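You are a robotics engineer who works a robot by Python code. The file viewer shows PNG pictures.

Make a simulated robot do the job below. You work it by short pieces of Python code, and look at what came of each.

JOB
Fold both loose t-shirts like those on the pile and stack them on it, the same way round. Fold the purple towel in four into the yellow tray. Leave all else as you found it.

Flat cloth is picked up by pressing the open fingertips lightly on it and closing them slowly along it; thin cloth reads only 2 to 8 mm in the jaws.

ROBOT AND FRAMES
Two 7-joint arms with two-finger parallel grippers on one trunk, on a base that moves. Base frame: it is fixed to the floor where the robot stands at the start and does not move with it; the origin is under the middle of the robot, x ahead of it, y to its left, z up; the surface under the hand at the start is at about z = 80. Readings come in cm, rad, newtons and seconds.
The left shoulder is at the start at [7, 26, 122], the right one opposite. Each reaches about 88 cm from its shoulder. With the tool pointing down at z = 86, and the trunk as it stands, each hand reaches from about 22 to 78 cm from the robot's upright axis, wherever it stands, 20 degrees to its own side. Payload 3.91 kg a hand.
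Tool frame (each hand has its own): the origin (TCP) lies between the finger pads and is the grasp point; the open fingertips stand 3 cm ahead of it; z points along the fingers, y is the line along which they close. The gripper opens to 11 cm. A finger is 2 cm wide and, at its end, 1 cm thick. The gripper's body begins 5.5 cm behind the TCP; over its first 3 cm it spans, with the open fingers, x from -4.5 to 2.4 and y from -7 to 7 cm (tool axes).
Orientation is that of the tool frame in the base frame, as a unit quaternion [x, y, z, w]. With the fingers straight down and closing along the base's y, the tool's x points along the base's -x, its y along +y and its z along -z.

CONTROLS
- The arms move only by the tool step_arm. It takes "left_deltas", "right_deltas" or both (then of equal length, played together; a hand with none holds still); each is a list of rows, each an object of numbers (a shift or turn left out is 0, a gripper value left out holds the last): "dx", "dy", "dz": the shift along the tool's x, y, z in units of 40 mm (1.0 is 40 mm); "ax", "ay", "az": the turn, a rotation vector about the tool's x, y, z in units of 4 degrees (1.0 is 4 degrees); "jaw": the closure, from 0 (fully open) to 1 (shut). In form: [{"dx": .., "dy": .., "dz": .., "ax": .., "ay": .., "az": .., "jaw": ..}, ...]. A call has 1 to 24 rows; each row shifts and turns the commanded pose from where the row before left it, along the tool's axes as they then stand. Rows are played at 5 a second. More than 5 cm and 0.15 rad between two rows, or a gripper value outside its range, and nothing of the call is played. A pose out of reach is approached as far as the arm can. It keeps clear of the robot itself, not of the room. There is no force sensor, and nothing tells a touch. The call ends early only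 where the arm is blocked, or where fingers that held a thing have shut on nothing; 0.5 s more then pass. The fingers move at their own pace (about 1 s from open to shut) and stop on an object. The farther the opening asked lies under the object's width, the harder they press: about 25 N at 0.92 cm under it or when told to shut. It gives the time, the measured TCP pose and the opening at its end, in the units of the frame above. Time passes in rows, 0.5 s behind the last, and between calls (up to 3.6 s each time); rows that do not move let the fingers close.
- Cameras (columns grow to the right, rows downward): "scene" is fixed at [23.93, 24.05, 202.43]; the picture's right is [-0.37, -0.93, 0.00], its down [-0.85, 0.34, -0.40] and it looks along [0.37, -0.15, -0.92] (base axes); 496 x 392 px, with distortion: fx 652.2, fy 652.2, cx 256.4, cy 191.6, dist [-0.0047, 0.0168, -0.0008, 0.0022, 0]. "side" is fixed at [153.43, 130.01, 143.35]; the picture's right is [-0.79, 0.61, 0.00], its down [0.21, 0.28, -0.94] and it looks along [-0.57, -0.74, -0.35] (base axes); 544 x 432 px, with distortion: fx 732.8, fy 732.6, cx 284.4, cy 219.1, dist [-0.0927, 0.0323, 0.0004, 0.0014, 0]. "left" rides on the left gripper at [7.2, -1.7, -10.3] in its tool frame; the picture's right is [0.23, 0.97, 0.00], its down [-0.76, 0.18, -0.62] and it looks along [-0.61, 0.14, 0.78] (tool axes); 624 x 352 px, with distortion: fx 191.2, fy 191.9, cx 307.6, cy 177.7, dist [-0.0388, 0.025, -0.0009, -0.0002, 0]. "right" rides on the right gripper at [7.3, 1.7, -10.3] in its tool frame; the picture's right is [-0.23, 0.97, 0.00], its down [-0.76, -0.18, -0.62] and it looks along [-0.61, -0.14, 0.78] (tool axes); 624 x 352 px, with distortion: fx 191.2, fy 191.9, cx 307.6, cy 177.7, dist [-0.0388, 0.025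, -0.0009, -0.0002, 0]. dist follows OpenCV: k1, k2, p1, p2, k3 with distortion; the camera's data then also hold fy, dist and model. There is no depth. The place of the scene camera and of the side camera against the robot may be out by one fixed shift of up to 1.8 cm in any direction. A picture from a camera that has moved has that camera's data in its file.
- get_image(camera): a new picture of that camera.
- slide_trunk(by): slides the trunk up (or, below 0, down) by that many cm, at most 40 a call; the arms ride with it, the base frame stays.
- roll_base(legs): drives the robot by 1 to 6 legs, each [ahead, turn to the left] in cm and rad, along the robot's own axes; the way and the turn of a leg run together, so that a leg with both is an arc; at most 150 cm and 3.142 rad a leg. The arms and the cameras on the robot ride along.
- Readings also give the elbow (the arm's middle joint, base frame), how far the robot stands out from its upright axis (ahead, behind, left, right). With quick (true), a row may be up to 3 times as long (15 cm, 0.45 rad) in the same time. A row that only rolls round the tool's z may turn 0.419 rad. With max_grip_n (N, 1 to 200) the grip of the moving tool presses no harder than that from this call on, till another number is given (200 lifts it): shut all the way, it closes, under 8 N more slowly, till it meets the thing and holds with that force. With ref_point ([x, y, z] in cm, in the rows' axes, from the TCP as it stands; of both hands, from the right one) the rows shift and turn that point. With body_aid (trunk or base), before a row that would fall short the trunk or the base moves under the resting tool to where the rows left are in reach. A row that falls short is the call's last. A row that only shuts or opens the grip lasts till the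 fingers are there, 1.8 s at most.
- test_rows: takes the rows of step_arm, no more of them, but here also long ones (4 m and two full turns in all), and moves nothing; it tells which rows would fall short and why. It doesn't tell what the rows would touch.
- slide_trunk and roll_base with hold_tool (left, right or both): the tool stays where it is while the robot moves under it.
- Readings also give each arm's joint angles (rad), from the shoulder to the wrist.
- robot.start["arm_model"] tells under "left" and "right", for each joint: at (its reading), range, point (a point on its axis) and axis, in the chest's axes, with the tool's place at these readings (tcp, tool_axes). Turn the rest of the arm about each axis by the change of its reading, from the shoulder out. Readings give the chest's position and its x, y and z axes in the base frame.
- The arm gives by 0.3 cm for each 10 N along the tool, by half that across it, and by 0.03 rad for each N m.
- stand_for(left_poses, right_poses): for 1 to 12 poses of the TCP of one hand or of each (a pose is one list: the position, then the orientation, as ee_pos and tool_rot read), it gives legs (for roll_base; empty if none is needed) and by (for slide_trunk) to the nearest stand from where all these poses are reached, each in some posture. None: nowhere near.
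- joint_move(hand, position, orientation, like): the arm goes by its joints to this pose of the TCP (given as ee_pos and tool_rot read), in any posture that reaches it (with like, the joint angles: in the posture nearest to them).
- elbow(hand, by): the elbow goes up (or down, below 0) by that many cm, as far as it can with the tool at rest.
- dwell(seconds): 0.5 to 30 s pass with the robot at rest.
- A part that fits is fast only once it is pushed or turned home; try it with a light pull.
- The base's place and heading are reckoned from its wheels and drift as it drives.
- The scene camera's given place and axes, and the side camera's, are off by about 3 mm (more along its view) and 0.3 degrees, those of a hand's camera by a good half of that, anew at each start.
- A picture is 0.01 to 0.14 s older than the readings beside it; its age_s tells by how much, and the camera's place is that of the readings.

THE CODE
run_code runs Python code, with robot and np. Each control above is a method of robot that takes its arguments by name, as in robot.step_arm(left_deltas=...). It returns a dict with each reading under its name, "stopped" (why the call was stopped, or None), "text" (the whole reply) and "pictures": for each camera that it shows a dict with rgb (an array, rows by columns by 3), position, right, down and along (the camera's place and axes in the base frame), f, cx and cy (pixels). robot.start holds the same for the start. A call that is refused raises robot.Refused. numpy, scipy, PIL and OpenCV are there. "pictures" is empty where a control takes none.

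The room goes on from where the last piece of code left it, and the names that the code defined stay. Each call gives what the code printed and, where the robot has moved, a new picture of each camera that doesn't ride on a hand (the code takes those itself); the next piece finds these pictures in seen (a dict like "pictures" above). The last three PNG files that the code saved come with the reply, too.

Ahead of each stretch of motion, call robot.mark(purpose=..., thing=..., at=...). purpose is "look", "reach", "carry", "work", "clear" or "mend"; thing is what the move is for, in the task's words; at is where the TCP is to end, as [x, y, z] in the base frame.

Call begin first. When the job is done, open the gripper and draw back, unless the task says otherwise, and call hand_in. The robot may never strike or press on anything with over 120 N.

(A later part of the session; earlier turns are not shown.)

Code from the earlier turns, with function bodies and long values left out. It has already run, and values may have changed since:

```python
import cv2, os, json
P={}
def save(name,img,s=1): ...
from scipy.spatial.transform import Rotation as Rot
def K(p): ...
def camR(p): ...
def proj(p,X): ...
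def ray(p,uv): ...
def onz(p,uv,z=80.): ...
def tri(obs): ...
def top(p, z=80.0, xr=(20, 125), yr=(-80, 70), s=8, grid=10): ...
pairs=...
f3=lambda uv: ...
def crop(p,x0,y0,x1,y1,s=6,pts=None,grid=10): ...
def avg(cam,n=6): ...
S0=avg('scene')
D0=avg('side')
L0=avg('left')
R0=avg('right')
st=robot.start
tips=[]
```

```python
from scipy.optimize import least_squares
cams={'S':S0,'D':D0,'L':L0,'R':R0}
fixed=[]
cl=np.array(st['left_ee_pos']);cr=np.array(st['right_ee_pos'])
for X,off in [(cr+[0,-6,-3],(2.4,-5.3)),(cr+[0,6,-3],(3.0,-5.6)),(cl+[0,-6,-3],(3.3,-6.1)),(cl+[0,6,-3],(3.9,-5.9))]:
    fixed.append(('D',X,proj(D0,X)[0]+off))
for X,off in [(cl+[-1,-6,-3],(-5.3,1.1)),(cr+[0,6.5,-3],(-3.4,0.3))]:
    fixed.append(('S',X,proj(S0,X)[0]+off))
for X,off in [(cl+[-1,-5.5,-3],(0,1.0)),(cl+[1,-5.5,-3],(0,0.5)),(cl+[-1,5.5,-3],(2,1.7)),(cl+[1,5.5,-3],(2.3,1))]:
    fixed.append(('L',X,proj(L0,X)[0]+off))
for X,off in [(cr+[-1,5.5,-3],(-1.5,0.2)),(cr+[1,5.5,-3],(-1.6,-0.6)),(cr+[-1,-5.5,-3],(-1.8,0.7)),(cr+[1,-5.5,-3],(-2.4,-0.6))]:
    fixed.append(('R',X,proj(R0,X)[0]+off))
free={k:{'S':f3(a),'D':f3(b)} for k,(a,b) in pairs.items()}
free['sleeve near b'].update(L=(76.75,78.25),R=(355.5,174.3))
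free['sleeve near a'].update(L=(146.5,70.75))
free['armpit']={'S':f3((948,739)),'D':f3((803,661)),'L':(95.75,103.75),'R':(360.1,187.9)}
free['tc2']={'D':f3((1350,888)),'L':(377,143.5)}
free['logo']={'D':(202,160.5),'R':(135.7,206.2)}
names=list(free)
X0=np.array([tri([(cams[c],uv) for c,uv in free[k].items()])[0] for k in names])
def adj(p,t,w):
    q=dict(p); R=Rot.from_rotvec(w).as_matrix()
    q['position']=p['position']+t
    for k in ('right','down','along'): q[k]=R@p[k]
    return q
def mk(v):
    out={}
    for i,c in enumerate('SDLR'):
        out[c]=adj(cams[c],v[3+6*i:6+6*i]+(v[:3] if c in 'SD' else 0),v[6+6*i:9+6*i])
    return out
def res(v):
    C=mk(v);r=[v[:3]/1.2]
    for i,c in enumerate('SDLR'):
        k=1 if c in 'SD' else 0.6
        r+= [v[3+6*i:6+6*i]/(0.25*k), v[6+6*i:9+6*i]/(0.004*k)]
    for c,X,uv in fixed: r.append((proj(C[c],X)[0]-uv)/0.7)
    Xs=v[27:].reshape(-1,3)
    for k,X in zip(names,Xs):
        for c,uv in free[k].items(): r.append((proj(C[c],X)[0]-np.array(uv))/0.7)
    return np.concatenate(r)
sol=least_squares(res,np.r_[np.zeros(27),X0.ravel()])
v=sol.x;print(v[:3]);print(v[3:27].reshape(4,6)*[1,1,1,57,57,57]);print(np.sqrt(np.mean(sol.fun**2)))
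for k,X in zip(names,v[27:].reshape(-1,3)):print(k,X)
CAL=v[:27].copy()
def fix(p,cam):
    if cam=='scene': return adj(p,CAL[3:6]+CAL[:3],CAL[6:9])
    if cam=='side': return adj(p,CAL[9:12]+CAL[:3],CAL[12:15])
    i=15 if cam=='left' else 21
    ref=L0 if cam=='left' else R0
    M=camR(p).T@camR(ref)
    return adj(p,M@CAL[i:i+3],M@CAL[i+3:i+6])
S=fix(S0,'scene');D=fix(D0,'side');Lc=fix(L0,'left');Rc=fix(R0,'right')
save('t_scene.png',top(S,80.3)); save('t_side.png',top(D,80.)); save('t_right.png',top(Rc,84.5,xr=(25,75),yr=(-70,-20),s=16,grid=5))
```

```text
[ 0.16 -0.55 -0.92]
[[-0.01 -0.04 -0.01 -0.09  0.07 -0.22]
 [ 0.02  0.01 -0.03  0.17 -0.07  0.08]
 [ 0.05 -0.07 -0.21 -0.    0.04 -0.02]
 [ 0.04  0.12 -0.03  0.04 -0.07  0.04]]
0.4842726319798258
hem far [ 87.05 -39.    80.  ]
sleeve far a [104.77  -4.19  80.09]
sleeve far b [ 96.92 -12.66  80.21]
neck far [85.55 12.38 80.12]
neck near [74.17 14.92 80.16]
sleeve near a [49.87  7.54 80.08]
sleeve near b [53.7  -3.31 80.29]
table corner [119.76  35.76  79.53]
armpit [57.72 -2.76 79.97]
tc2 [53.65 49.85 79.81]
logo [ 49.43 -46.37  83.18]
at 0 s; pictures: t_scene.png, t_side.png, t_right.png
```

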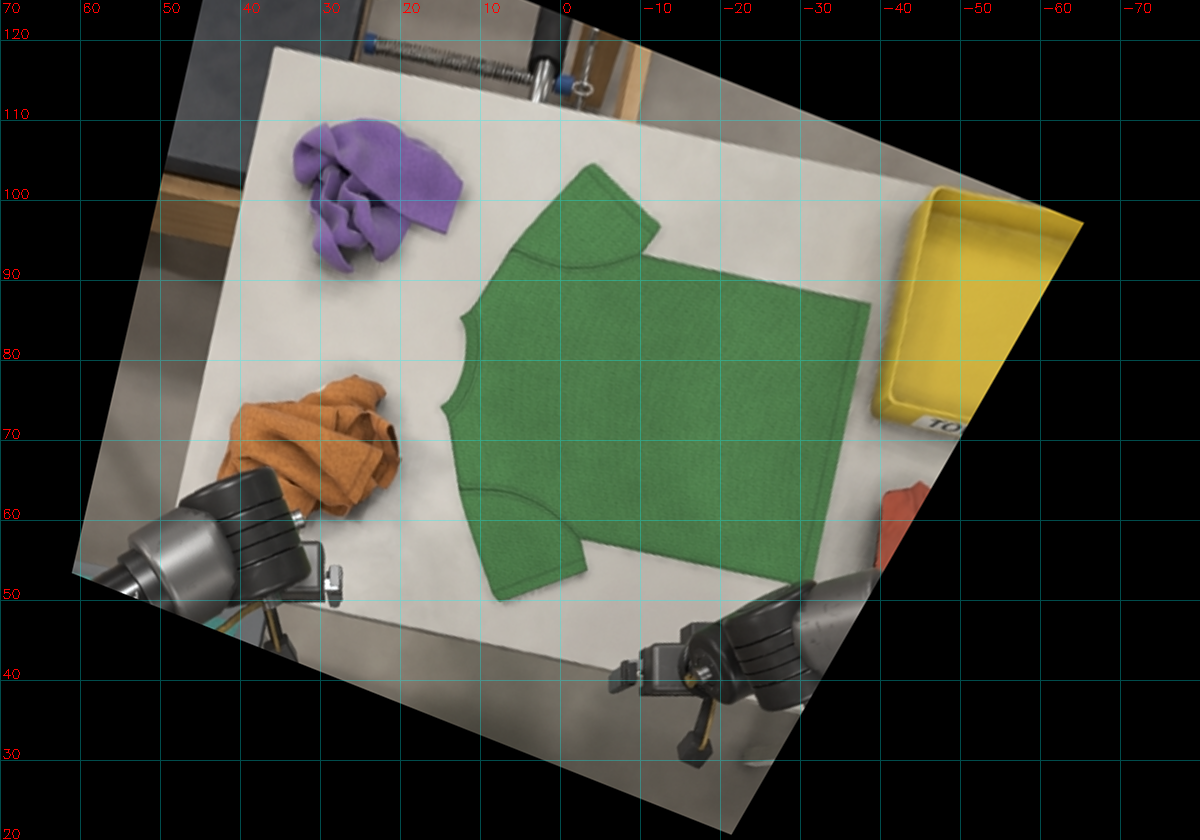

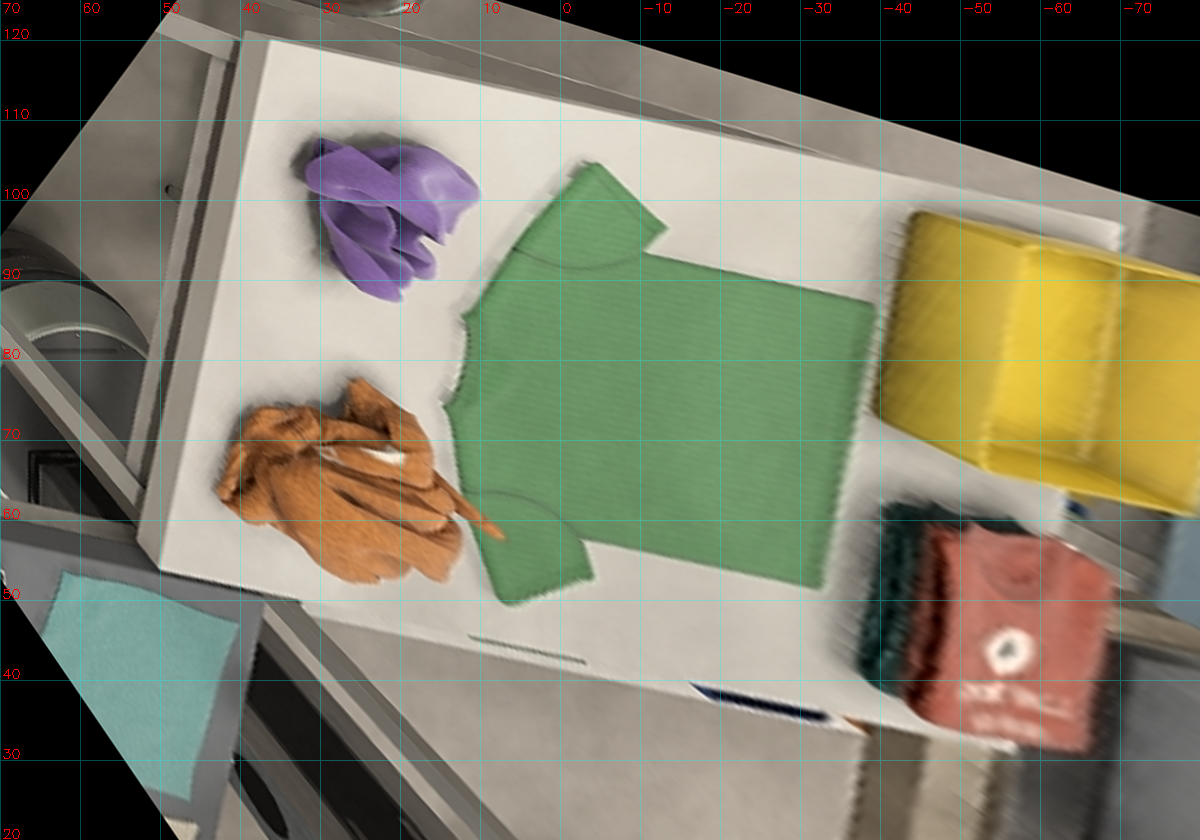

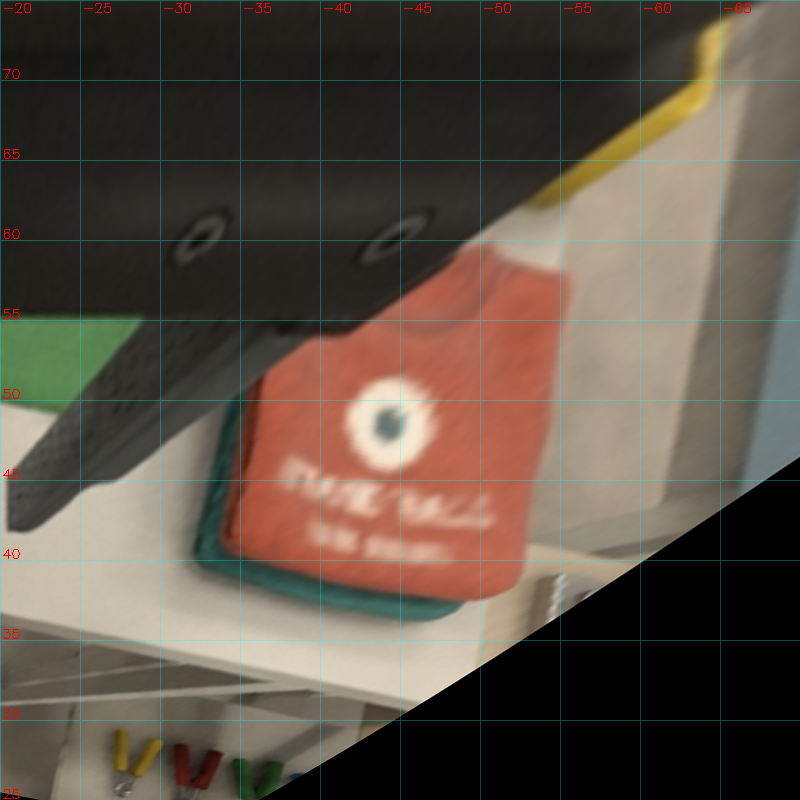

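```python
TH=np.radians(-12.1)
RT=Rot.from_euler('z',TH).as_matrix()   # table->base
def toT(X): return np.array(X,float)@RT
def toB(U): return np.array(U,float)@RT.T
def camT(p):
    q=dict(p)
    for k in ('position','right','down','along'): q[k]=toT(p[k])
    return q
S=camT(fix(S0,'scene'));D=camT(fix(D0,'side'));Lc=camT(fix(L0,'left'));Rc=camT(fix(R0,'right'))
save('t_scene.png',top(S,80.2,xr=(35,115),yr=(-55,65),s=11,grid=5))
a=top(D,83.2,xr=(40,80),yr=(-55,-15),s=14,grid=5);b=top(Rc,83.2,xr=(40,80),yr=(-55,-15),s=14,grid=5);c=top(S,83.2,xr=(40,80),yr=(-55,-15),s=14,grid=5)
save('pile.png',np.hstack([a,b,c]))
# robot body outline from the side camera
Db=fix(D0,'side')
for n,uv in {'col left':(1272,700),'col right':(1505,700),'chest fl':(1102,270),'chest near front':(1390,335),'base left':(1003,1100),'base right':(1555,1170)}.items():
    d=ray(Db,f3(uv))[0]; o=Db['position']
    t=-(o[:2]@d[:2])/(d[:2]@d[:2]); print(n,o+t*d,[o+d*(yy-o[1])/d[1] for yy in (-15,-8,8,15)])
for n,uv in {'erg plate':(822,450),'erg plate l':(525,460),'wood corner':(1290,420),'grey corner':(1243,803)}.items():
    print(n,[onz(D,f3(uv),z)[0] for z in (72,76,80)])
for n,(a,b) in {'tray near-left top':((1338,330),(422,535)),'tray far-left top':((1246,28),(112,573))}.items():
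    print(n,tri([(S,f3(a)),(D,f3(b))]))
for uv in [(78,497),(360,462)]: print(onz(D,f3(uv),84.6))
```

```text
col left [ 2.21 -2.54 63.33] [array([-12.08, -15.  ,  55.86]), array([-4.05, -8.  , 60.06]), array([14.3 ,  8.  , 69.64]), array([22.33, 15.  , 73.83])]
col right [-10.5   15.06  65.87] [array([-53.61, -15.  ,  45.76]), array([-43.57,  -8.  ,  50.44]), array([-20.62,   8.  ,  61.15]), array([-10.58,  15.  ,  65.83])]
chest fl [ 15.43 -14.78 104.71] [array([ 15.23, -15.  , 104.66]), array([ 21.93,  -8.  , 106.49]), array([ 37.26,   8.  , 110.67]), array([ 43.96,  15.  , 112.5 ])]
chest near front [-3.02  3.77 99.63] [array([-26.41, -15.  ,  93.25]), array([-17.69,  -8.  ,  95.63]), array([  2.25,   8.  , 101.07]), array([ 10.97,  15.  , 103.46])]
base left [ 20.97 -18.77  17.45] [array([ 24.34, -15.  ,  20.63]), array([30.61, -8.  , 26.53]), array([44.92,  8.  , 40.01]), array([51.19, 15.  , 45.91])]
base right [-15.18  24.37  16.7 ] [array([-78.4 , -15.  , -30.39]), array([-67.16,  -8.  , -22.02]), array([-41.47,   8.  ,  -2.88]), array([-30.23,  15.  ,   5.49])]
erg plate [array([ 17.69, -74.17,  72.  ]), array([ 23.68, -60.93,  76.  ]), array([ 29.66, -47.7 ,  80.  ])]
erg plate l [array([ 51.38, -85.22,  72.  ]), array([ 55.45, -71.36,  76.  ]), array([ 59.52, -57.49,  80.  ])]
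wood corner [array([-42.16, -62.4 ,  72.  ]), array([-32.77, -49.83,  76.  ]), array([-23.38, -37.26,  80.  ])]
grey corner [array([30.41, 32.31, 72.  ]), array([35.67, 39.5 , 76.  ]), array([40.94, 46.68, 80.  ])]
tray near-left top (array([ 79.75, -22.04,  84.76]), array([0.2, 0.2]))
tray far-left top (array([105.92, -22.65,  84.76]), array([0.01, 0.01]))
[[105.78 -47.65  84.6 ]]
[[ 79.01 -47.88  84.6 ]]
at 0 s; pictures: t_scene.png, pile.png
```

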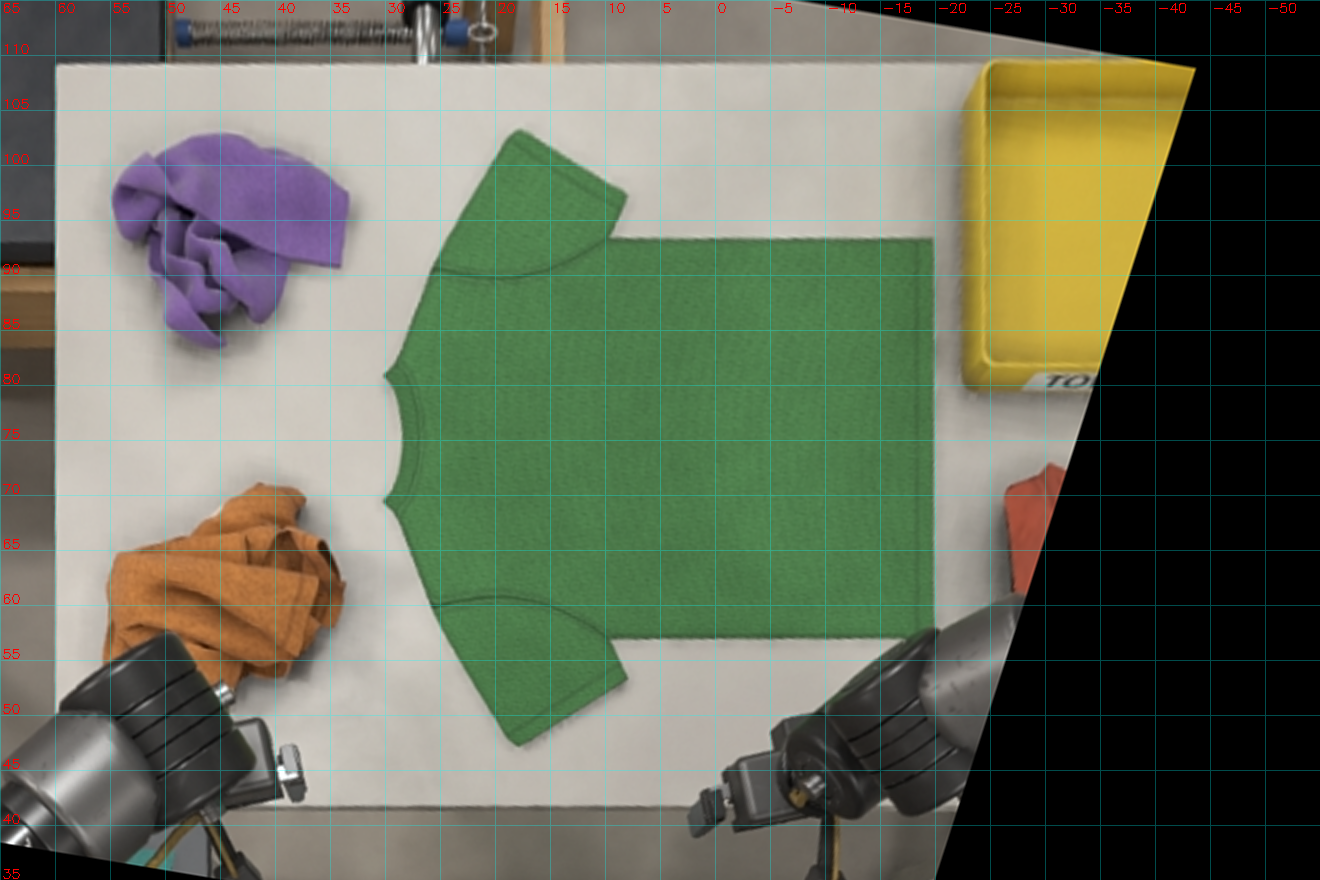

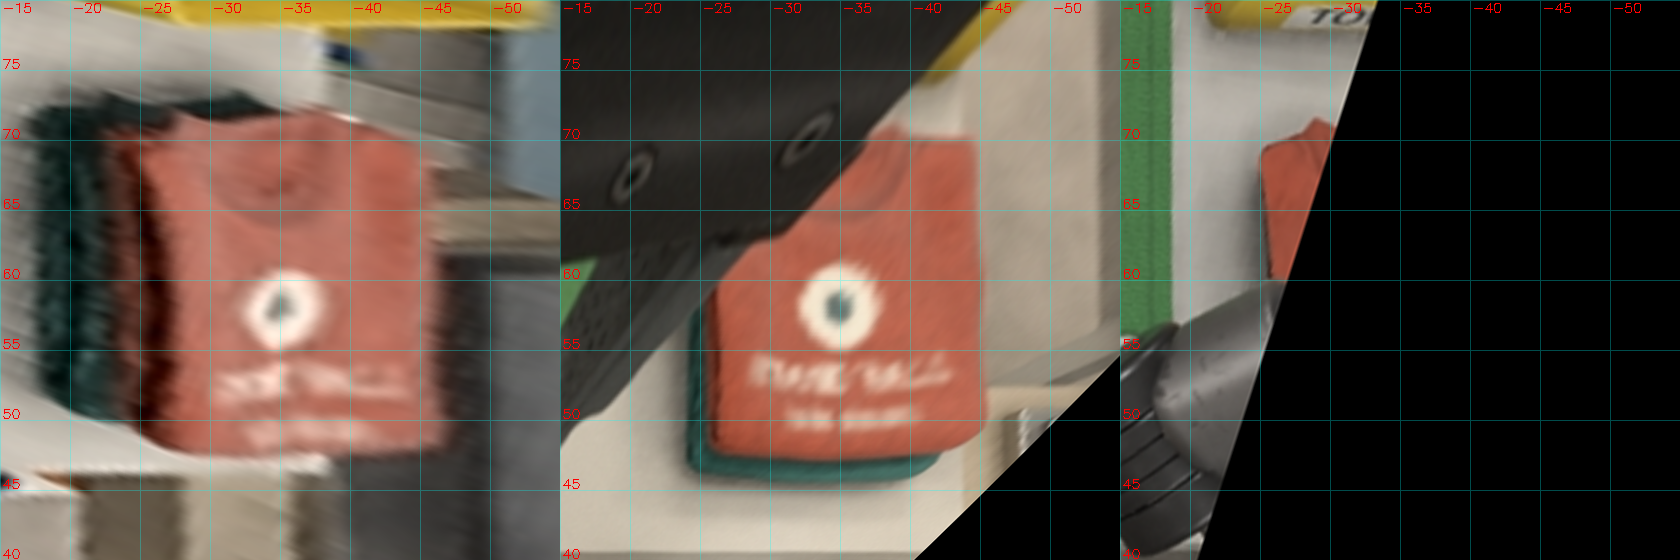

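```python
AM=robot.start['arm_model']
def fk(h,q,full=False):
    m=AM[h];R=np.eye(3);t=np.zeros(3);pts=[];axs=[]
    for i in range(7):
        a=np.array(m['axis'][i]);a=a/np.linalg.norm(a);p=np.array(m['point'][i])
        pts.append(R@p+t);axs.append(R@a)
        Ri=Rot.from_rotvec(a*(q[i]-m['at'][i])).as_matrix()
        t=t+R@(p-Ri@p);R=R@Ri
    P_=R@np.array(m['tcp'])+t;Rt=R@np.array(m['tool_axes']).T
    return (P_,Rt,np.array(pts),np.array(axs)) if full else (P_,Rt)
def ik(h,p,R,q0,it=80):
    rg=np.array(AM[h]['range']);q=np.array(q0,float);lo=rg[:,0]+0.03;hi=rg[:,1]-0.03
    for _ in range(it):
        P_,Rt,pts,axs=fk(h,q,True)
        e=np.r_[(p-P_)/20,Rot.from_matrix(R@Rt.T).as_rotvec()]
        if np.linalg.norm(e)<5e-4:break
        J=np.vstack([np.cross(axs,P_-pts).T/20,axs.T])
        W=np.ones(7)
        for k in range(3):
            Jw=J*W;dq=W*(Jw.T@np.linalg.solve(Jw@Jw.T+0.003*np.eye(6),e))
            bad=((q<=lo+1e-6)&(dq<0))|((q>=hi-1e-6)&(dq>0))
            if not bad.any():break
            W[bad]=0
        dq*=min(1,0.3/(np.abs(dq).max()+1e-9));q=np.clip(q+dq,lo,hi)
    return q,np.linalg.norm(e[:3])*20,np.linalg.norm(e[3:]),pts[3]
R_DOWN=np.diag([-1.,1,-1])
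def ori(yaw=0,lean=0,ldir=0):
    """tool orientation in table axes: yaw about z from the default; fingers lean by `lean` deg toward heading ldir"""
    R=Rot.from_euler('z',yaw,degrees=True).as_matrix()@R_DOWN
    d=np.array([np.cos(np.radians(ldir)),np.sin(np.radians(ldir)),0])
    return Rot.from_rotvec(np.cross([0,0,-1.],d)*np.radians(lean)).as_matrix()@R
def tip2tcp(tip,R): return np.array(tip,float)-3*R[:,2]
def sim(h,poses,stand=(22,2.3,0,122),q0=None,n=6,pr=True):
    Rb=Rot.from_euler('z',stand[2],degrees=True).as_matrix();o=np.array([stand[0],stand[1],stand[3]])
    q=np.array(AM[h]['at'] if q0 is None else q0);p0,Ra=fk(h,q)
    for tip,R in poses:
        p1=Rb.T@(tip2tcp(tip,R)-o);R1=Rb.T@R;w=Rot.from_matrix(R1@Ra.T).as_rotvec()
        for s in np.linspace(0,1,n+1)[1:]:
            q,ep,er,el=ik(h,p0+(p1-p0)*s,Rot.from_rotvec(w*s).as_matrix()@Ra,q)
        p0,Ra=p1,R1
        if pr:print(h,np.array(tip),'err %.1f %.2f'%(ep,er),q,'elbow',Rb@el+o)
    return q
for stand in [(22,2.3,0,122),(27,2.8,0,122),(27,2.8,0,114)]:
    print(stand)
    sim('left',[((99,13.5,80),ori(-90)),((85,13.5,94),ori(-90,20,0)),((71,13.5,81),ori(-90,45,0)),((52,13.5,80),ori(-90)),((65,13.5,94),ori(-90,20,180)),((79,13.5,81),ori(-90,40,180))],stand)
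    sim('right',[((91,-18,80),ori(-90)),((85,-18,86),ori(-90,20,0)),((78,-18,81),ori(-90,45,0)),((59,-18,80),ori(-90)),((65,-18,86),ori(-90,20,180)),((72,-18,81),ori(-90,40,180))],stand)
```

```text
(22, 2.3, 0, 122)
left [99.  13.5 80. ] err 5.3 0.17 [ 1.35 -0.25 -2.54  0.06 -0.88  0.87  0.86] elbow [ 65.41  20.09 115.15]
left [85.  13.5 94. ] err 0.0 0.00 [ 1.69  0.25 -1.78  1.53 -1.3  -0.21  1.27] elbow [ 66.19  34.79 125.84]
left [71.  13.5 81. ] err 0.0 0.00 [ 1.55 -0.16 -2.46  2.07 -1.44 -1.01  2.54] elbow [ 65.96  20.25 118.93]
left [52.  13.5 80. ] err 0.0 0.00 [ 1.56  0.07 -2.18  2.32 -1.1  -0.4   2.15] elbow [ 66.89  28.51 119.98]
left [65.  13.5 94. ] err 0.0 0.00 [ 1.87  0.22 -2.05  1.79 -1.13  0.55  1.53] elbow [ 65.25  34.   131.7 ]
left [79.  13.5 81. ] err 4.9 0.20 [ 1.53 -0.14 -2.54  0.73 -1.03  1.21  1.01] elbow [ 65.16  18.91 115.35]
right [ 91 -18  80] err 0.0 0.00 [ 1.52 -0.02 -2.54  0.59 -0.85  0.71 -2.22] elbow [ 66.59 -21.25 117.51]
right [ 85 -18  86] err 0.0 0.00 [ 1.74  0.37 -2.2   1.6  -0.88 -0.19 -1.92] elbow [ 64.92 -35.16 126.32]
right [ 78 -18  81] err 0.0 0.00 [ 1.55  0.42 -2.33  2.   -0.71 -1.08 -1.77] elbow [ 64.45 -36.97 119.31]
right [ 59 -18  80] err 0.0 0.00 [ 1.61  0.44 -2.21  2.21 -1.03 -0.32 -1.47] elbow [ 64.36 -37.48 121.6 ]
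right [ 65 -18  86] err 0.0 0.00 [ 1.74  0.4  -2.16  1.79 -1.11  0.38 -1.8 ] elbow [ 64.65 -36.02 126.25]
right [ 72 -18  81] err 2.0 0.15 [ 1.52 -0.01 -2.54  0.85 -1.29  1.08 -2.45] elbow [ 65.84 -19.05 114.23]
(27, 2.8, 0, 122)
left [99.  13.5 80. ] err 2.8 0.08 [ 1.37 -0.27 -2.54  0.13 -0.99  0.86  0.83] elbow [ 70.38  19.94 115.83]
left [85.  13.5 94. ] err 10.0 0.35 [ 1.53 -0.37 -2.54  0.06 -1.44  0.92  0.52] elbow [ 68.45  13.42 117.97]
left [71.  13.5 81. ] err 14.6 0.95 [ 1.16 -0.37 -1.01  0.06 -1.44 -1.14  0.62] elbow [ 66.05  12.62 109.73]
left [52.  13.5 80. ] err 19.4 0.71 [ 0.79 -0.37  0.02  0.06 -1.44 -1.98  0.37] elbow [61.3  15.13 99.47]
left [65.  13.5 94. ] err 21.1 0.13 [ 1.17 -0.37  0.27  0.06 -1.44 -1.98  0.23] elbow [ 67.87  15.83 110.84]
left [79.  13.5 81. ] err 1.7 0.00 [ 1.12 -0.17  0.31  0.06 -0.7  -1.98 -0.67] elbow [ 69.02  23.17 108.53]
right [ 91 -18  80] err 0.0 0.00 [ 1.64  0.15 -2.42  1.07 -0.83  0.42 -2.08] elbow [ 71.78 -26.79 122.14]
right [ 85 -18  86] err 0.0 0.00 [ 1.83  0.38 -2.33  1.83 -0.81 -0.27 -1.76] elbow [ 69.36 -35.06 129.05]
right [ 78 -18  81] err 0.0 0.00 [ 1.58  0.28 -2.45  2.14 -0.97 -1.19 -1.32] elbow [ 70.87 -31.96 119.95]
right [ 59 -18  80] err 0.0 0.00 [ 1.64  0.36 -2.34  2.37 -0.96 -0.46 -1.31] elbow [ 70.19 -34.64 122.34]
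right [ 65 -18  86] err 0.0 0.00 [ 1.8   0.42 -2.27  2.01 -0.96  0.31 -1.64] elbow [ 69.06 -36.33 128.25]
right [ 72 -18  81] err 0.0 0.00 [ 1.61  0.11 -2.51  1.2  -1.05  0.96 -2.14] elbow [ 71.86 -25.4  120.84]
(27, 2.8, 0, 114)
left [99.  13.5 80. ] err 2.1 0.06 [ 1.53 -0.26 -2.54  0.24 -1.09  0.93  0.8 ] elbow [ 70.97  20.26 113.69]
left [85.  13.5 94. ] err 12.5 0.26 [ 1.66 -0.37 -2.54  0.06 -1.44  0.99  0.51] elbow [ 68.69  13.42 114.52]
left [71.  13.5 81. ] err 17.9 0.93 [ 1.25 -0.37 -0.51  0.06 -1.44 -1.61  0.54] elbow [ 67.77  13.65 105.64]
left [52.  13.5 80. ] err 25.8 0.61 [ 0.9  -0.37  0.13  0.06 -1.44 -1.98  0.31] elbow [63.6  15.45 94.37]
left [65.  13.5 94. ] err 24.9 0.09 [ 1.31 -0.3   0.44  0.06 -1.44 -1.98  0.15] elbow [ 70.01  18.96 107.19]
left [79.  13.5 81. ] err 6.4 0.02 [ 1.25 -0.25  0.08  0.06  0.04 -1.98 -1.34] elbow [ 69.74  19.53 105.25]
right [ 91 -18  80] err 0.0 0.00 [ 1.8   0.18 -2.4   1.2  -0.89  0.48 -2.05] elbow [ 71.09 -27.94 120.46]
right [ 85 -18  86] err 0.0 0.00 [ 2.01  0.39 -2.31  1.91 -0.88 -0.14 -1.71] elbow [ 67.31 -35.64 127.27]
right [ 78 -18  81] err 0.0 0.00 [ 1.83  0.14 -2.53  2.32 -1.12 -1.06 -0.95] elbow [ 71.06 -26.91 121.28]
right [ 59 -18  80] err 0.5 0.02 [ 2.01  0.23 -2.54  2.48 -0.67 -0.28 -1.25] elbow [ 68.8  -30.09 127.48]
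right [ 65 -18  86] err 0.0 0.00 [ 2.14  0.3  -2.52  2.11 -0.67  0.49 -1.54] elbow [ 66.13 -32.82 131.78]
right [ 72 -18  81] err 0.0 0.00 [ 1.81  0.13 -2.54  1.39 -0.99  1.04 -2.04] elbow [ 71.25 -26.57 120.42]
at 0 s; pictures: none, as the robot has not moved
```

```python
def poseB(tip,R):
    return list(map(float,toB(tip2tcp(tip,R))))+list(map(float,Rot.from_matrix(RT@R).as_quat()))
nearL=[((51,17,80),ori(-90)),((65,17,91),ori(-90,15,180)),((77,17,81.3),ori(-90,30,180))]
nearR=[((60,-18.3,80),ori(-90)),((68,-18.3,81.3),ori(-90,40,180))]
farL=[((99.4,17,80),ori(-90)),((73.5,17,82),ori(-90,40,0))]
farR=[((90.4,-18.3,80),ori(-90)),((82.5,-18.3,81.5),ori(-90,40,0))]
for n,l,r in [('near',nearL,nearR),('far',farL,farR),('both',nearL+farL,nearR+farR)]:
    o=robot.stand_for(left_poses=[poseB(*x) for x in l],right_poses=[poseB(*x) for x in r]);print(n,o['text'])
for stand in [(25,2.6,0,122),(29,1,0,122),(32,1,0,122)]:
    print(stand)
    q=sim('left',nearL,stand);sim('left',farL,stand,q)
    q=sim('right',nearR,stand);sim('right',farR,stand,q)
```

```text
near legs: [[30.0, 0.0], [0.0, -0.262]]
by: 0.0
far legs: [[0.0, -0.197], [38.24, 0.0], [0.0, -0.065]]
by: 0.0
both legs: [[0.0, -0.38], [40.39, 0.0], [0.0, 0.119]]
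by: 10.0
(25, 2.6, 0, 122)
left [51 17 80] err 0.0 0.00 [ 1.71 -0.12 -2.53  2.46 -0.73 -0.58  2.24] elbow [ 69.3   22.18 124.68]
left [65 17 91] err 0.0 0.00 [ 2.04  0.17 -2.43  2.03 -0.66  0.39  1.72] elbow [ 66.54  32.99 137.11]
left [77.  17.  81.3] err 0.0 0.00 [ 1.6  -0.06 -2.54  0.97 -1.    1.    1.04] elbow [ 69.7   24.54 120.61]
left [99.4 17.  80. ] err 3.9 0.13 [ 1.53 -0.08 -2.54  0.59 -0.69  0.72  1.12] elbow [ 68.26  20.58 114.23]
left [73.5 17.  82. ] err 0.0 0.00 [ 1.65 -0.04 -2.47  2.16 -1.22 -0.98  2.32] elbow [ 69.8   25.29 122.4 ]
right [ 60.  -18.3  80. ] err 0.0 0.00 [ 1.76  0.29 -2.51  2.28 -0.73 -0.37 -1.41] elbow [ 68.54 -32.63 126.45]
right [ 68.  -18.3  81.3] err 0.0 0.00 [ 1.65  0.14 -2.54  1.36 -0.92  0.92 -2.01] elbow [ 69.77 -26.98 122.58]
right [ 90.4 -18.3  80. ] err 0.0 0.00 [ 1.64  0.1  -2.54  1.   -0.72  0.52 -2.03] elbow [ 69.9  -25.28 122.22]
right [ 82.5 -18.3  81.5] err 0.0 0.00 [ 1.7   0.32 -2.51  1.95 -0.6  -0.87 -1.7 ] elbow [ 68.48 -33.62 124.27]
(29, 1, 0, 122)
left [51 17 80] err 1.5 0.06 [ 1.63 -0.15 -2.54  2.48 -0.78 -0.61  2.31] elbow [ 73.22  19.61 121.74]
left [65 17 91] err 0.0 0.00 [ 2.09  0.17 -2.49  2.19 -0.58  0.28  1.79] elbow [ 69.81  31.63 138.6 ]
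left [77.  17.  81.3] err 0.0 0.00 [ 1.69  0.05 -2.54  1.3  -0.81  0.85  1.26] elbow [ 73.9   27.02 123.95]
left [99.4 17.  80. ] err 1.2 0.04 [ 1.48 -0.11 -2.54  0.47 -0.87  0.76  0.93] elbow [ 71.61  18.   112.46]
left [73.5 17.  82. ] err 0.2 0.02 [ 1.6  -0.12 -2.54  2.29 -1.44 -1.03  2.67] elbow [ 73.38  20.6  120.56]
right [ 60.  -18.3  80. ] err 0.0 0.00 [ 1.73  0.18 -2.52  2.38 -0.74 -0.48 -1.24] elbow [ 73.43 -30.2  125.5 ]
right [ 68.  -18.3  81.3] err 0.0 0.00 [ 1.69  0.16 -2.54  1.56 -0.79  0.81 -1.82] elbow [ 73.64 -29.38 123.99]
right [ 90.4 -18.3  80. ] err 0.0 0.00 [ 1.71  0.13 -2.54  1.26 -0.68  0.39 -1.89] elbow [ 73.73 -28.01 124.74]
right [ 82.5 -18.3  81.5] err 0.0 0.00 [ 1.7   0.22 -2.54  2.06 -0.74 -0.96 -1.44] elbow [ 73.32 -31.44 124.36]
(32, 1, 0, 122)
left [51 17 80] err 2.6 0.10 [ 1.58 -0.23 -2.54  2.48 -0.81 -0.61  2.42] elbow [ 75.41  16.56 119.72]
left [65 17 91] err 0.0 0.00 [ 2.11  0.15 -2.51  2.29 -0.53  0.21  1.85] elbow [ 72.62  30.68 139.22]
left [77.  17.  81.3] err 0.0 0.00 [ 1.72  0.08 -2.54  1.46 -0.73  0.76  1.37] elbow [ 76.78  28.35 125.26]
left [99.4 17.  80. ] err 0.0 0.00 [ 1.57 -0.05 -2.54  0.76 -0.79  0.64  1.07] elbow [ 76.69  23.44 119.44]
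left [73.5 17.  82. ] err 2.2 0.15 [ 1.66 -0.3  -2.54  2.39 -1.44 -0.85  2.97] elbow [ 74.74  14.27 122.79]
right [ 60.  -18.3  80. ] err 0.0 0.00 [ 1.69  0.13 -2.54  2.46 -0.77 -0.58 -1.13] elbow [ 76.76 -28.11 124.15]
right [ 68.  -18.3  81.3] err 0.0 0.00 [ 1.7   0.19 -2.53  1.69 -0.74  0.73 -1.74] elbow [ 76.46 -30.58 124.42]
right [ 90.4 -18.3  80. ] err 0.0 0.00 [ 1.75  0.16 -2.54  1.41 -0.66  0.3  -1.83] elbow [ 76.49 -29.28 126.07]
right [ 82.5 -18.3  81.5] err 0.0 0.00 [ 1.68  0.17 -2.54  2.15 -0.89 -1.04 -1.24] elbow [ 76.62 -29.71 123.56]
at 0 s; pictures: scene, side
```

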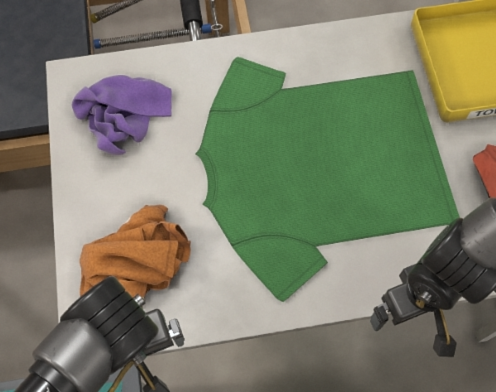

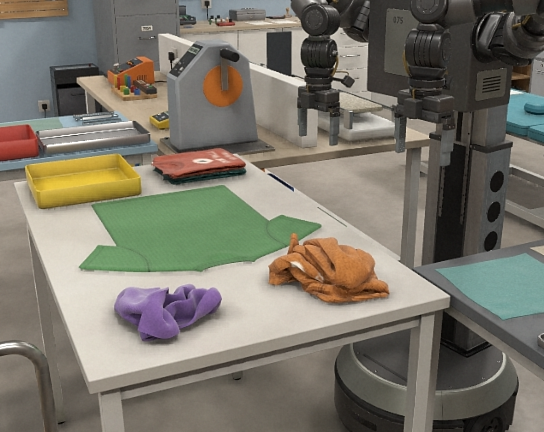

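```python
robot.mark(purpose='reach',thing='green t-shirt',at=list(map(float,toB([71.5,36,104.7]))))
r=robot.roll_base(legs=[[26.0,-0.212]])
print(r['text'])
last=r
def look(cams=('scene','side'),n=3):
    out={}
    for c in cams: out[c]=camT(fix(avg(c,n),c))
    return out
V=look(('scene','side','left','right'))
save('hands.png',np.vstack([V['left']['rgb'],V['right']['rgb']]),2)
a=top(V['left'],80.1,xr=(35,100),yr=(-5,65),s=9,grid=5);b=top(V['right'],80.1,xr=(35,100),yr=(-50,30),s=9,grid=5)
save('t.png',np.hstack([a,b]))
```

```text
t: 2.3
left_ee_pos: [77.8, 19.69, 104.63]
left_tool_rot: [0.109, 0.994, 0.0, 0.0]
left_gripper_width: 11.0
left_joint angles: [2.138, 0.822, -2.075, 2.082, -1.323, 0.291, 2.77]
left_elbow: [67.5, 40.9, 135.7]
right_ee_pos: [60.63, -19.98, 98.28]
right_tool_rot: [0.109, 0.994, 0.001, 0.0]
right_gripper_width: 11.0
right_joint angles: [2.145, 0.072, -2.208, 2.265, -0.778, 0.115, -2.662]
right_elbow: [59.0, -37.3, 141.1]
trunk travel left (down, up): [-73.0, 21.0]
robot x, y, heading: [25.7, -3.02, -0.221]
stands out: [51.0, 28.0, 60.0, 35.0]
chest position: [25.94, -3.04, 122.02]
chest axes: [[0.9764, -0.2161, -0.0012], [0.2161, 0.9764, 0.0001], [0.0012, -0.0003, 1.0]]
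at 2 s; pictures: scene, side, hands.png, t.png
```

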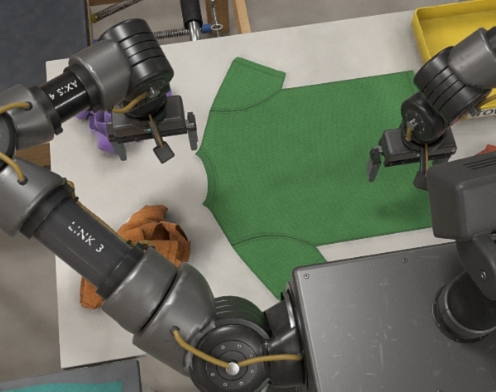

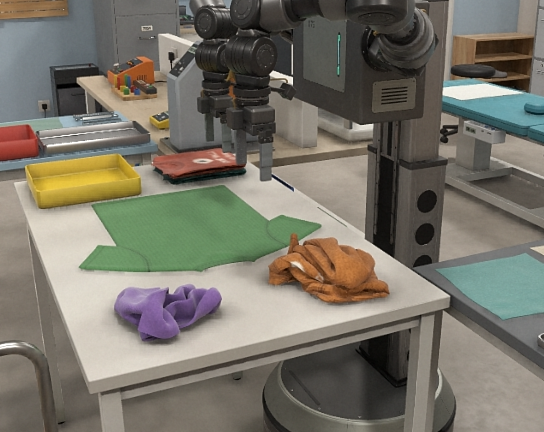

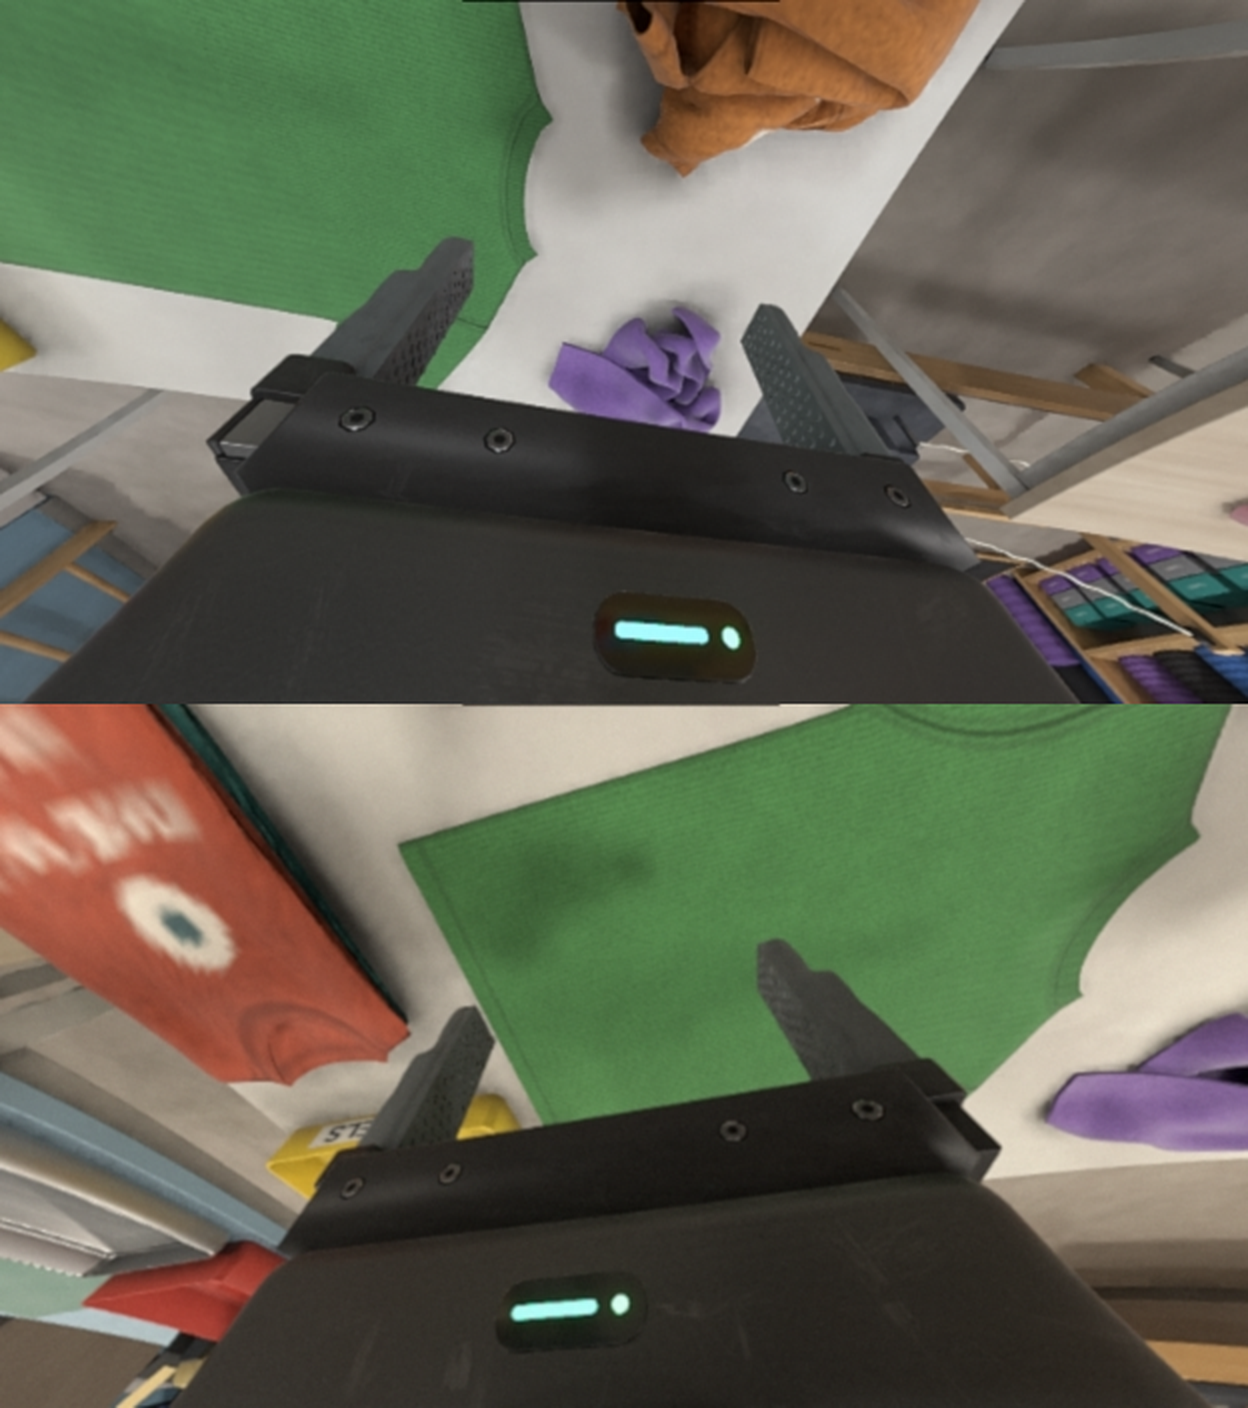

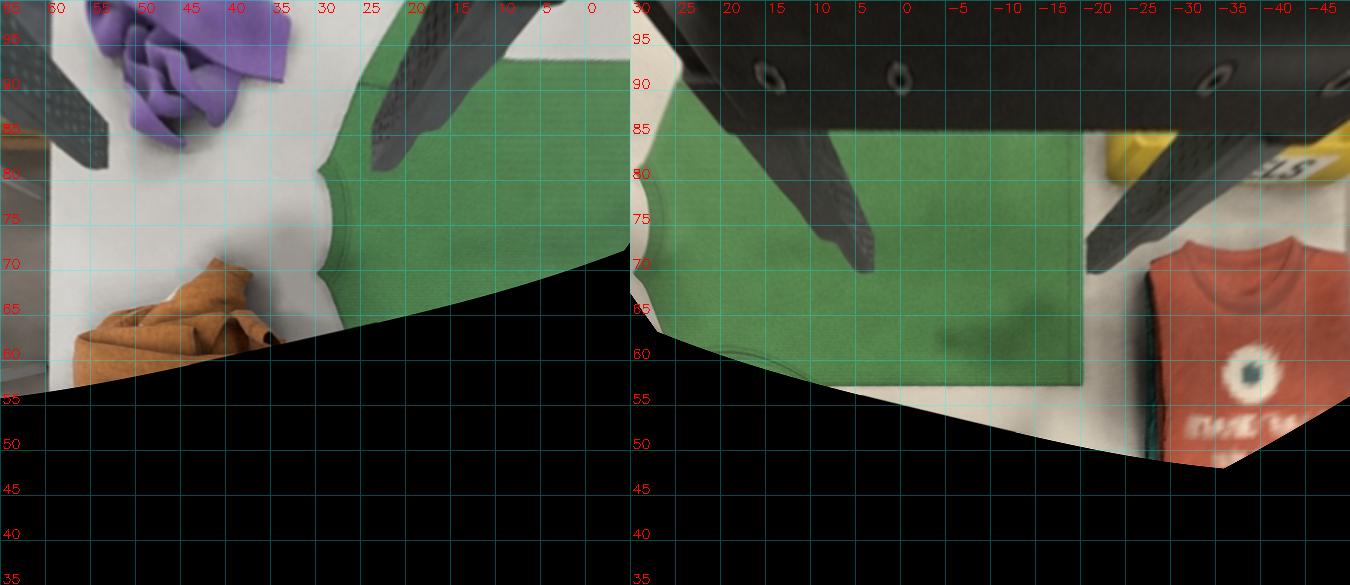

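```python
from scipy.interpolate import PchipInterpolator, CubicHermiteSpline
HS=('left','right')
OFF=np.array([0.12,-0.33,0.])   # told frame = map frame + OFF
JAW={'left':0.,'right':0.}
def meas(h,r=None):
    r=r or last
    R=RT.T@Rot.from_quat(r[h+'_tool_rot']).as_matrix()
    return toT(r[h+'_ee_pos'])+3*R[:,2]-OFF,R
CMD={h:meas(h) for h in HS}
def sync(*hs):
    for h in (hs or HS): CMD[h]=meas(h)
def w2j(w): return float(np.clip(1-w/11.,0,1))
def path(h,wps,smooth=True,start=None):
    """wps: (rows, tip, R or None, opening or None) -> list of (tip,R,jaw)"""
    p0,R0_=start[:2] if start else CMD[h]
    ts=[0];ps=[np.array(p0,float)];Rs=[R0_];js=[start[2] if start else JAW[h]]
    for n,p,R,w in wps:
        ts.append(ts[-1]+n);ps.append(ps[-1] if p is None else np.array(p,float));Rs.append(Rs[-1] if R is None else R);js.append(js[-1] if w is None else w2j(w))
    ts=np.array(ts);ps=np.array(ps);T=np.arange(1,ts[-1]+1)
    if smooth:
        d=PchipInterpolator(ts,ps).derivative()(ts);d[0]*=0.4;d[-1]*=0.3
        P_=CubicHermiteSpline(ts,ps,d)(T)
    else: P_=np.array([np.interp(T,ts,ps[:,k]) for k in range(3)]).T
    out=[]
    for t,p in zip(T,P_):
        i=np.searchsorted(ts,t)-1;s=(t-ts[i])/(ts[i+1]-ts[i])
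        R=Rs[i]@Rot.from_rotvec(Rot.from_matrix(Rs[i].T@Rs[i+1]).as_rotvec()*s).as_matrix()
        out.append((p,R,js[i]+(js[i+1]-js[i])*s))
    return out
def torows(h,poses,start=None):
    p,R=start or CMD[h];c=tip2tcp(p,R);rows=[];mx=[0,0]
    for p1,R1,j in poses:
        c1=tip2tcp(p1,R1);d=R.T@(c1-c);w=Rot.from_matrix(R.T@R1).as_rotvec()
        mx=[max(mx[0],np.linalg.norm(d)),max(mx[1],np.linalg.norm(w))]
        d=d/4;w=np.degrees(w)/4
        rows.append(dict(dx=float(d[0]),dy=float(d[1]),dz=float(d[2]),ax=float(w[0]),ay=float(w[1]),az=float(w[2]),jaw=float(np.clip(j,0,1))))
        c,R=c1,R1
    return rows,mx
def pad(L,Rr):
    if L and Rr:
        n=max(len(L),len(Rr));L=L+[L[-1]]*(n-len(L));Rr=Rr+[Rr[-1]]*(n-len(Rr))
    return L,Rr
def test(L=None,Rr=None):
    L,Rr=pad(L,Rr);kw={};n=len(L or Rr)
    idx=list(range(n)) if n<=24 else sorted(set(np.linspace(0,n-1,24).round().astype(int)))
    for h,ps in (('left',L),('right',Rr)):
        if ps:
            print(h,'rows',n,'max step',np.round(torows(h,ps)[1],3));kw[h+'_deltas']=torows(h,[ps[i] for i in idx])[0]
    o=robot.test_rows(**kw);print(o['text']);return o
def status():
    for h in HS:
        p,R=meas(h);e=np.degrees(np.linalg.norm(Rot.from_matrix(R.T@CMD[h][1]).as_rotvec()))
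        print(h,'tip',p,'cmd',CMD[h][0],'rot err %.1f'%e,'w',last[h+'_gripper_width'],'q',np.array(last[h+'_joint angles']),'elbow',toT(last[h+'_elbow']))
def go(L=None,Rr=None,pr=True,**kw):
    global last
    L,Rr=pad(L,Rr);n=len(L or Rr);k=int(np.ceil(n/24));cuts=np.linspace(0,n,k+1).round().astype(int)
    for h,ps in (('left',L),('right',Rr)):
        if ps:
            mx=torows(h,ps)[1];lim=3 if kw.get('quick') else 1
            assert mx[0]<=4.98*lim and mx[1]<=0.1495*lim,(h,mx)
    for a,b in zip(cuts[:-1],cuts[1:]):
        args=dict(kw)
        for h,ps in (('left',L),('right',Rr)):
            if ps: args[h+'_deltas']=torows(h,ps[a:b])[0]
        last=robot.step_arm(**args)
        for h,ps in (('left',L),('right',Rr)):
            if ps: CMD[h]=ps[b-1][:2];JAW[h]=ps[b-1][2]
        if last['stopped']:
            print('STOPPED',last['stopped']);print(last['text']);status();sync();return False
    if pr: status()
    return True
def mark(purpose,thing,tip):
    robot.mark(purpose=purpose,thing=thing,at=[float(x) for x in toB(np.array(tip,float)+OFF+[0,0,3])])
def look(cams=('scene','side'),n=3):
    out={}
    for c in cams:
        p=camT(fix(avg(c,n),c))
        if c in HS: p['position']=p['position']-OFF
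        out[c]=p
    return out
L=path('left',[(8,(56,19,91),ori(-60),5.5),(6,(51.1,17,81.6),ori(-90),4.2)])
Rr=path('right',[(8,(60.6,-16,88),ori(-60),5.5),(6,(60,-18.3,81.6),ori(-90),4.2)])
o=test(L,Rr)
```

```text
left rows 14 max step [3.9  0.13]
right rows 14 max step [1.85 0.13]
left hand would fall short: row 6, 7, 8, 10 (row 6: joint 3, 4 at its end (1 is at the shoulder); short by 0.6 cm and 0.017 rad; another posture of the arm reaches the last pose; with body_aid the robot looks for a place from which the rows are in reach)
at 2 s; pictures: scene, side
```

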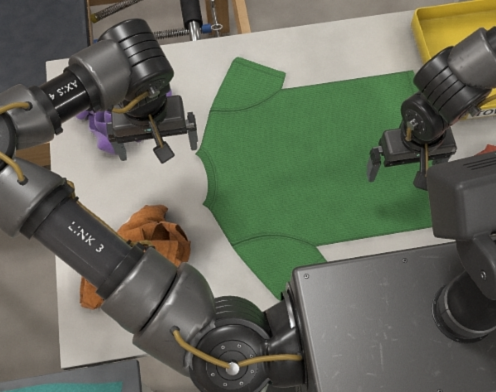

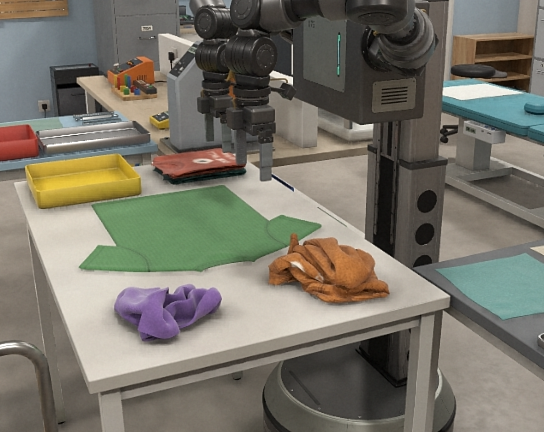

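```python
L=path('left',[(7,(63,22,90),ori(-45),6.5),(7,(51.1,17,81.6),ori(-90),4.2)])
Rr=path('right',[(7,(61,-15,88),ori(-45),6.5),(7,(60,-18.3,81.6),ori(-90),4.2)])
o=test(L,Rr)
def arc(p0,p1,hgt,R0_,R1,n,jaw=1.,z0=None):
    p0=np.array(p0,float);p1=np.array(p1,float);out=[];w=Rot.from_matrix(R0_.T@R1).as_rotvec()
    for i in range(1,n+1):
        t=i/n;s=0.6*t+0.4*(3*t*t-2*t**3);a=np.pi*s
        p=p0+(p1-p0)*(1-np.cos(a))/2;p[2]+=hgt*np.sin(a)
        out.append((p,R0_@Rot.from_rotvec(w*s).as_matrix(),jaw))
    return out
AL=arc((53.1,17,80),(76.9,17,81.4),10,ori(-90),ori(-90,32,180),14)
AR=arc((62.1,-18.3,80),(68.2,-18.3,81.3),2.4,ori(-90),ori(-90,40,180),14)
o=test(L+AL,Rr+AR)
```

```text
left rows 14 max step [3.43 0.11]
right rows 14 max step [1.96 0.11]
every row is in reach
left rows 28 max step [3.43 0.11]
right rows 28 max step [2.55 0.11]
every row is in reach
at 2 s; pictures: scene, side
```

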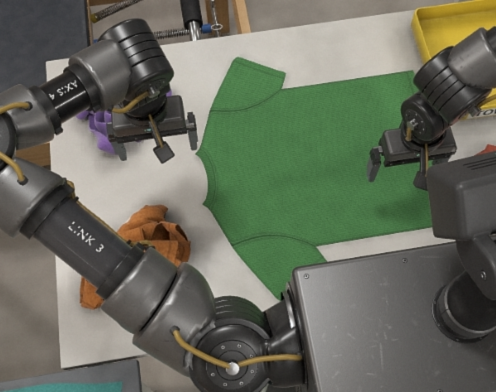

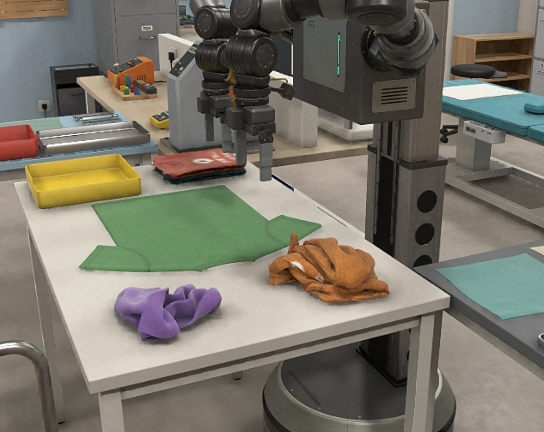

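```python
mark('reach','green t-shirt',(51.1,17,81.6))
go(L,Rr)
Vp=V
V=look(('left','right'))
def tipmarks(h):
    p,R=meas(h);w=last[h+'_gripper_width']/2
    return np.array([p+R@[dx,s*dy,0] for s in(-1,1) for dx in (-1,1) for dy in (w,w+1)])
def handpic(V,z=80.1,name='hands.png',s=2):
    ims=[]
    for h in HS:
        if h in V:
            t=tipmarks(h);t[:,2]=z
            ims.append(crop(V[h],0,0,624,260,s,proj(V[h],t),grid=20))
    save(name,np.vstack(ims))
handpic(V)
a=top(V['left'],80.1,xr=(40,68),yr=(2,28),s=25,grid=2);b=top(V['right'],80.1,xr=(48,76),yr=(-30,-4),s=25,grid=2)
save('t.png',np.hstack([a,b]))
```

```text
left tip [51.03 16.99 81.6 ] cmd [51.1 17.  81.6] rot err 0.2 w 4.18 q [ 1.78 -0.2  -2.56  2.51 -0.66 -0.59  2.31] elbow [ 69.44  19.08 127.1 ]
right tip [ 59.96 -18.33  81.65] cmd [ 60.  -18.3  81.6] rot err 0.3 w 4.18 q [ 1.64  0.45 -2.21  2.34 -1.06 -0.36 -1.36] elbow [ 67.86 -37.92 122.5 ]
at 6 s; pictures: scene, side, hands.png, t.png
```

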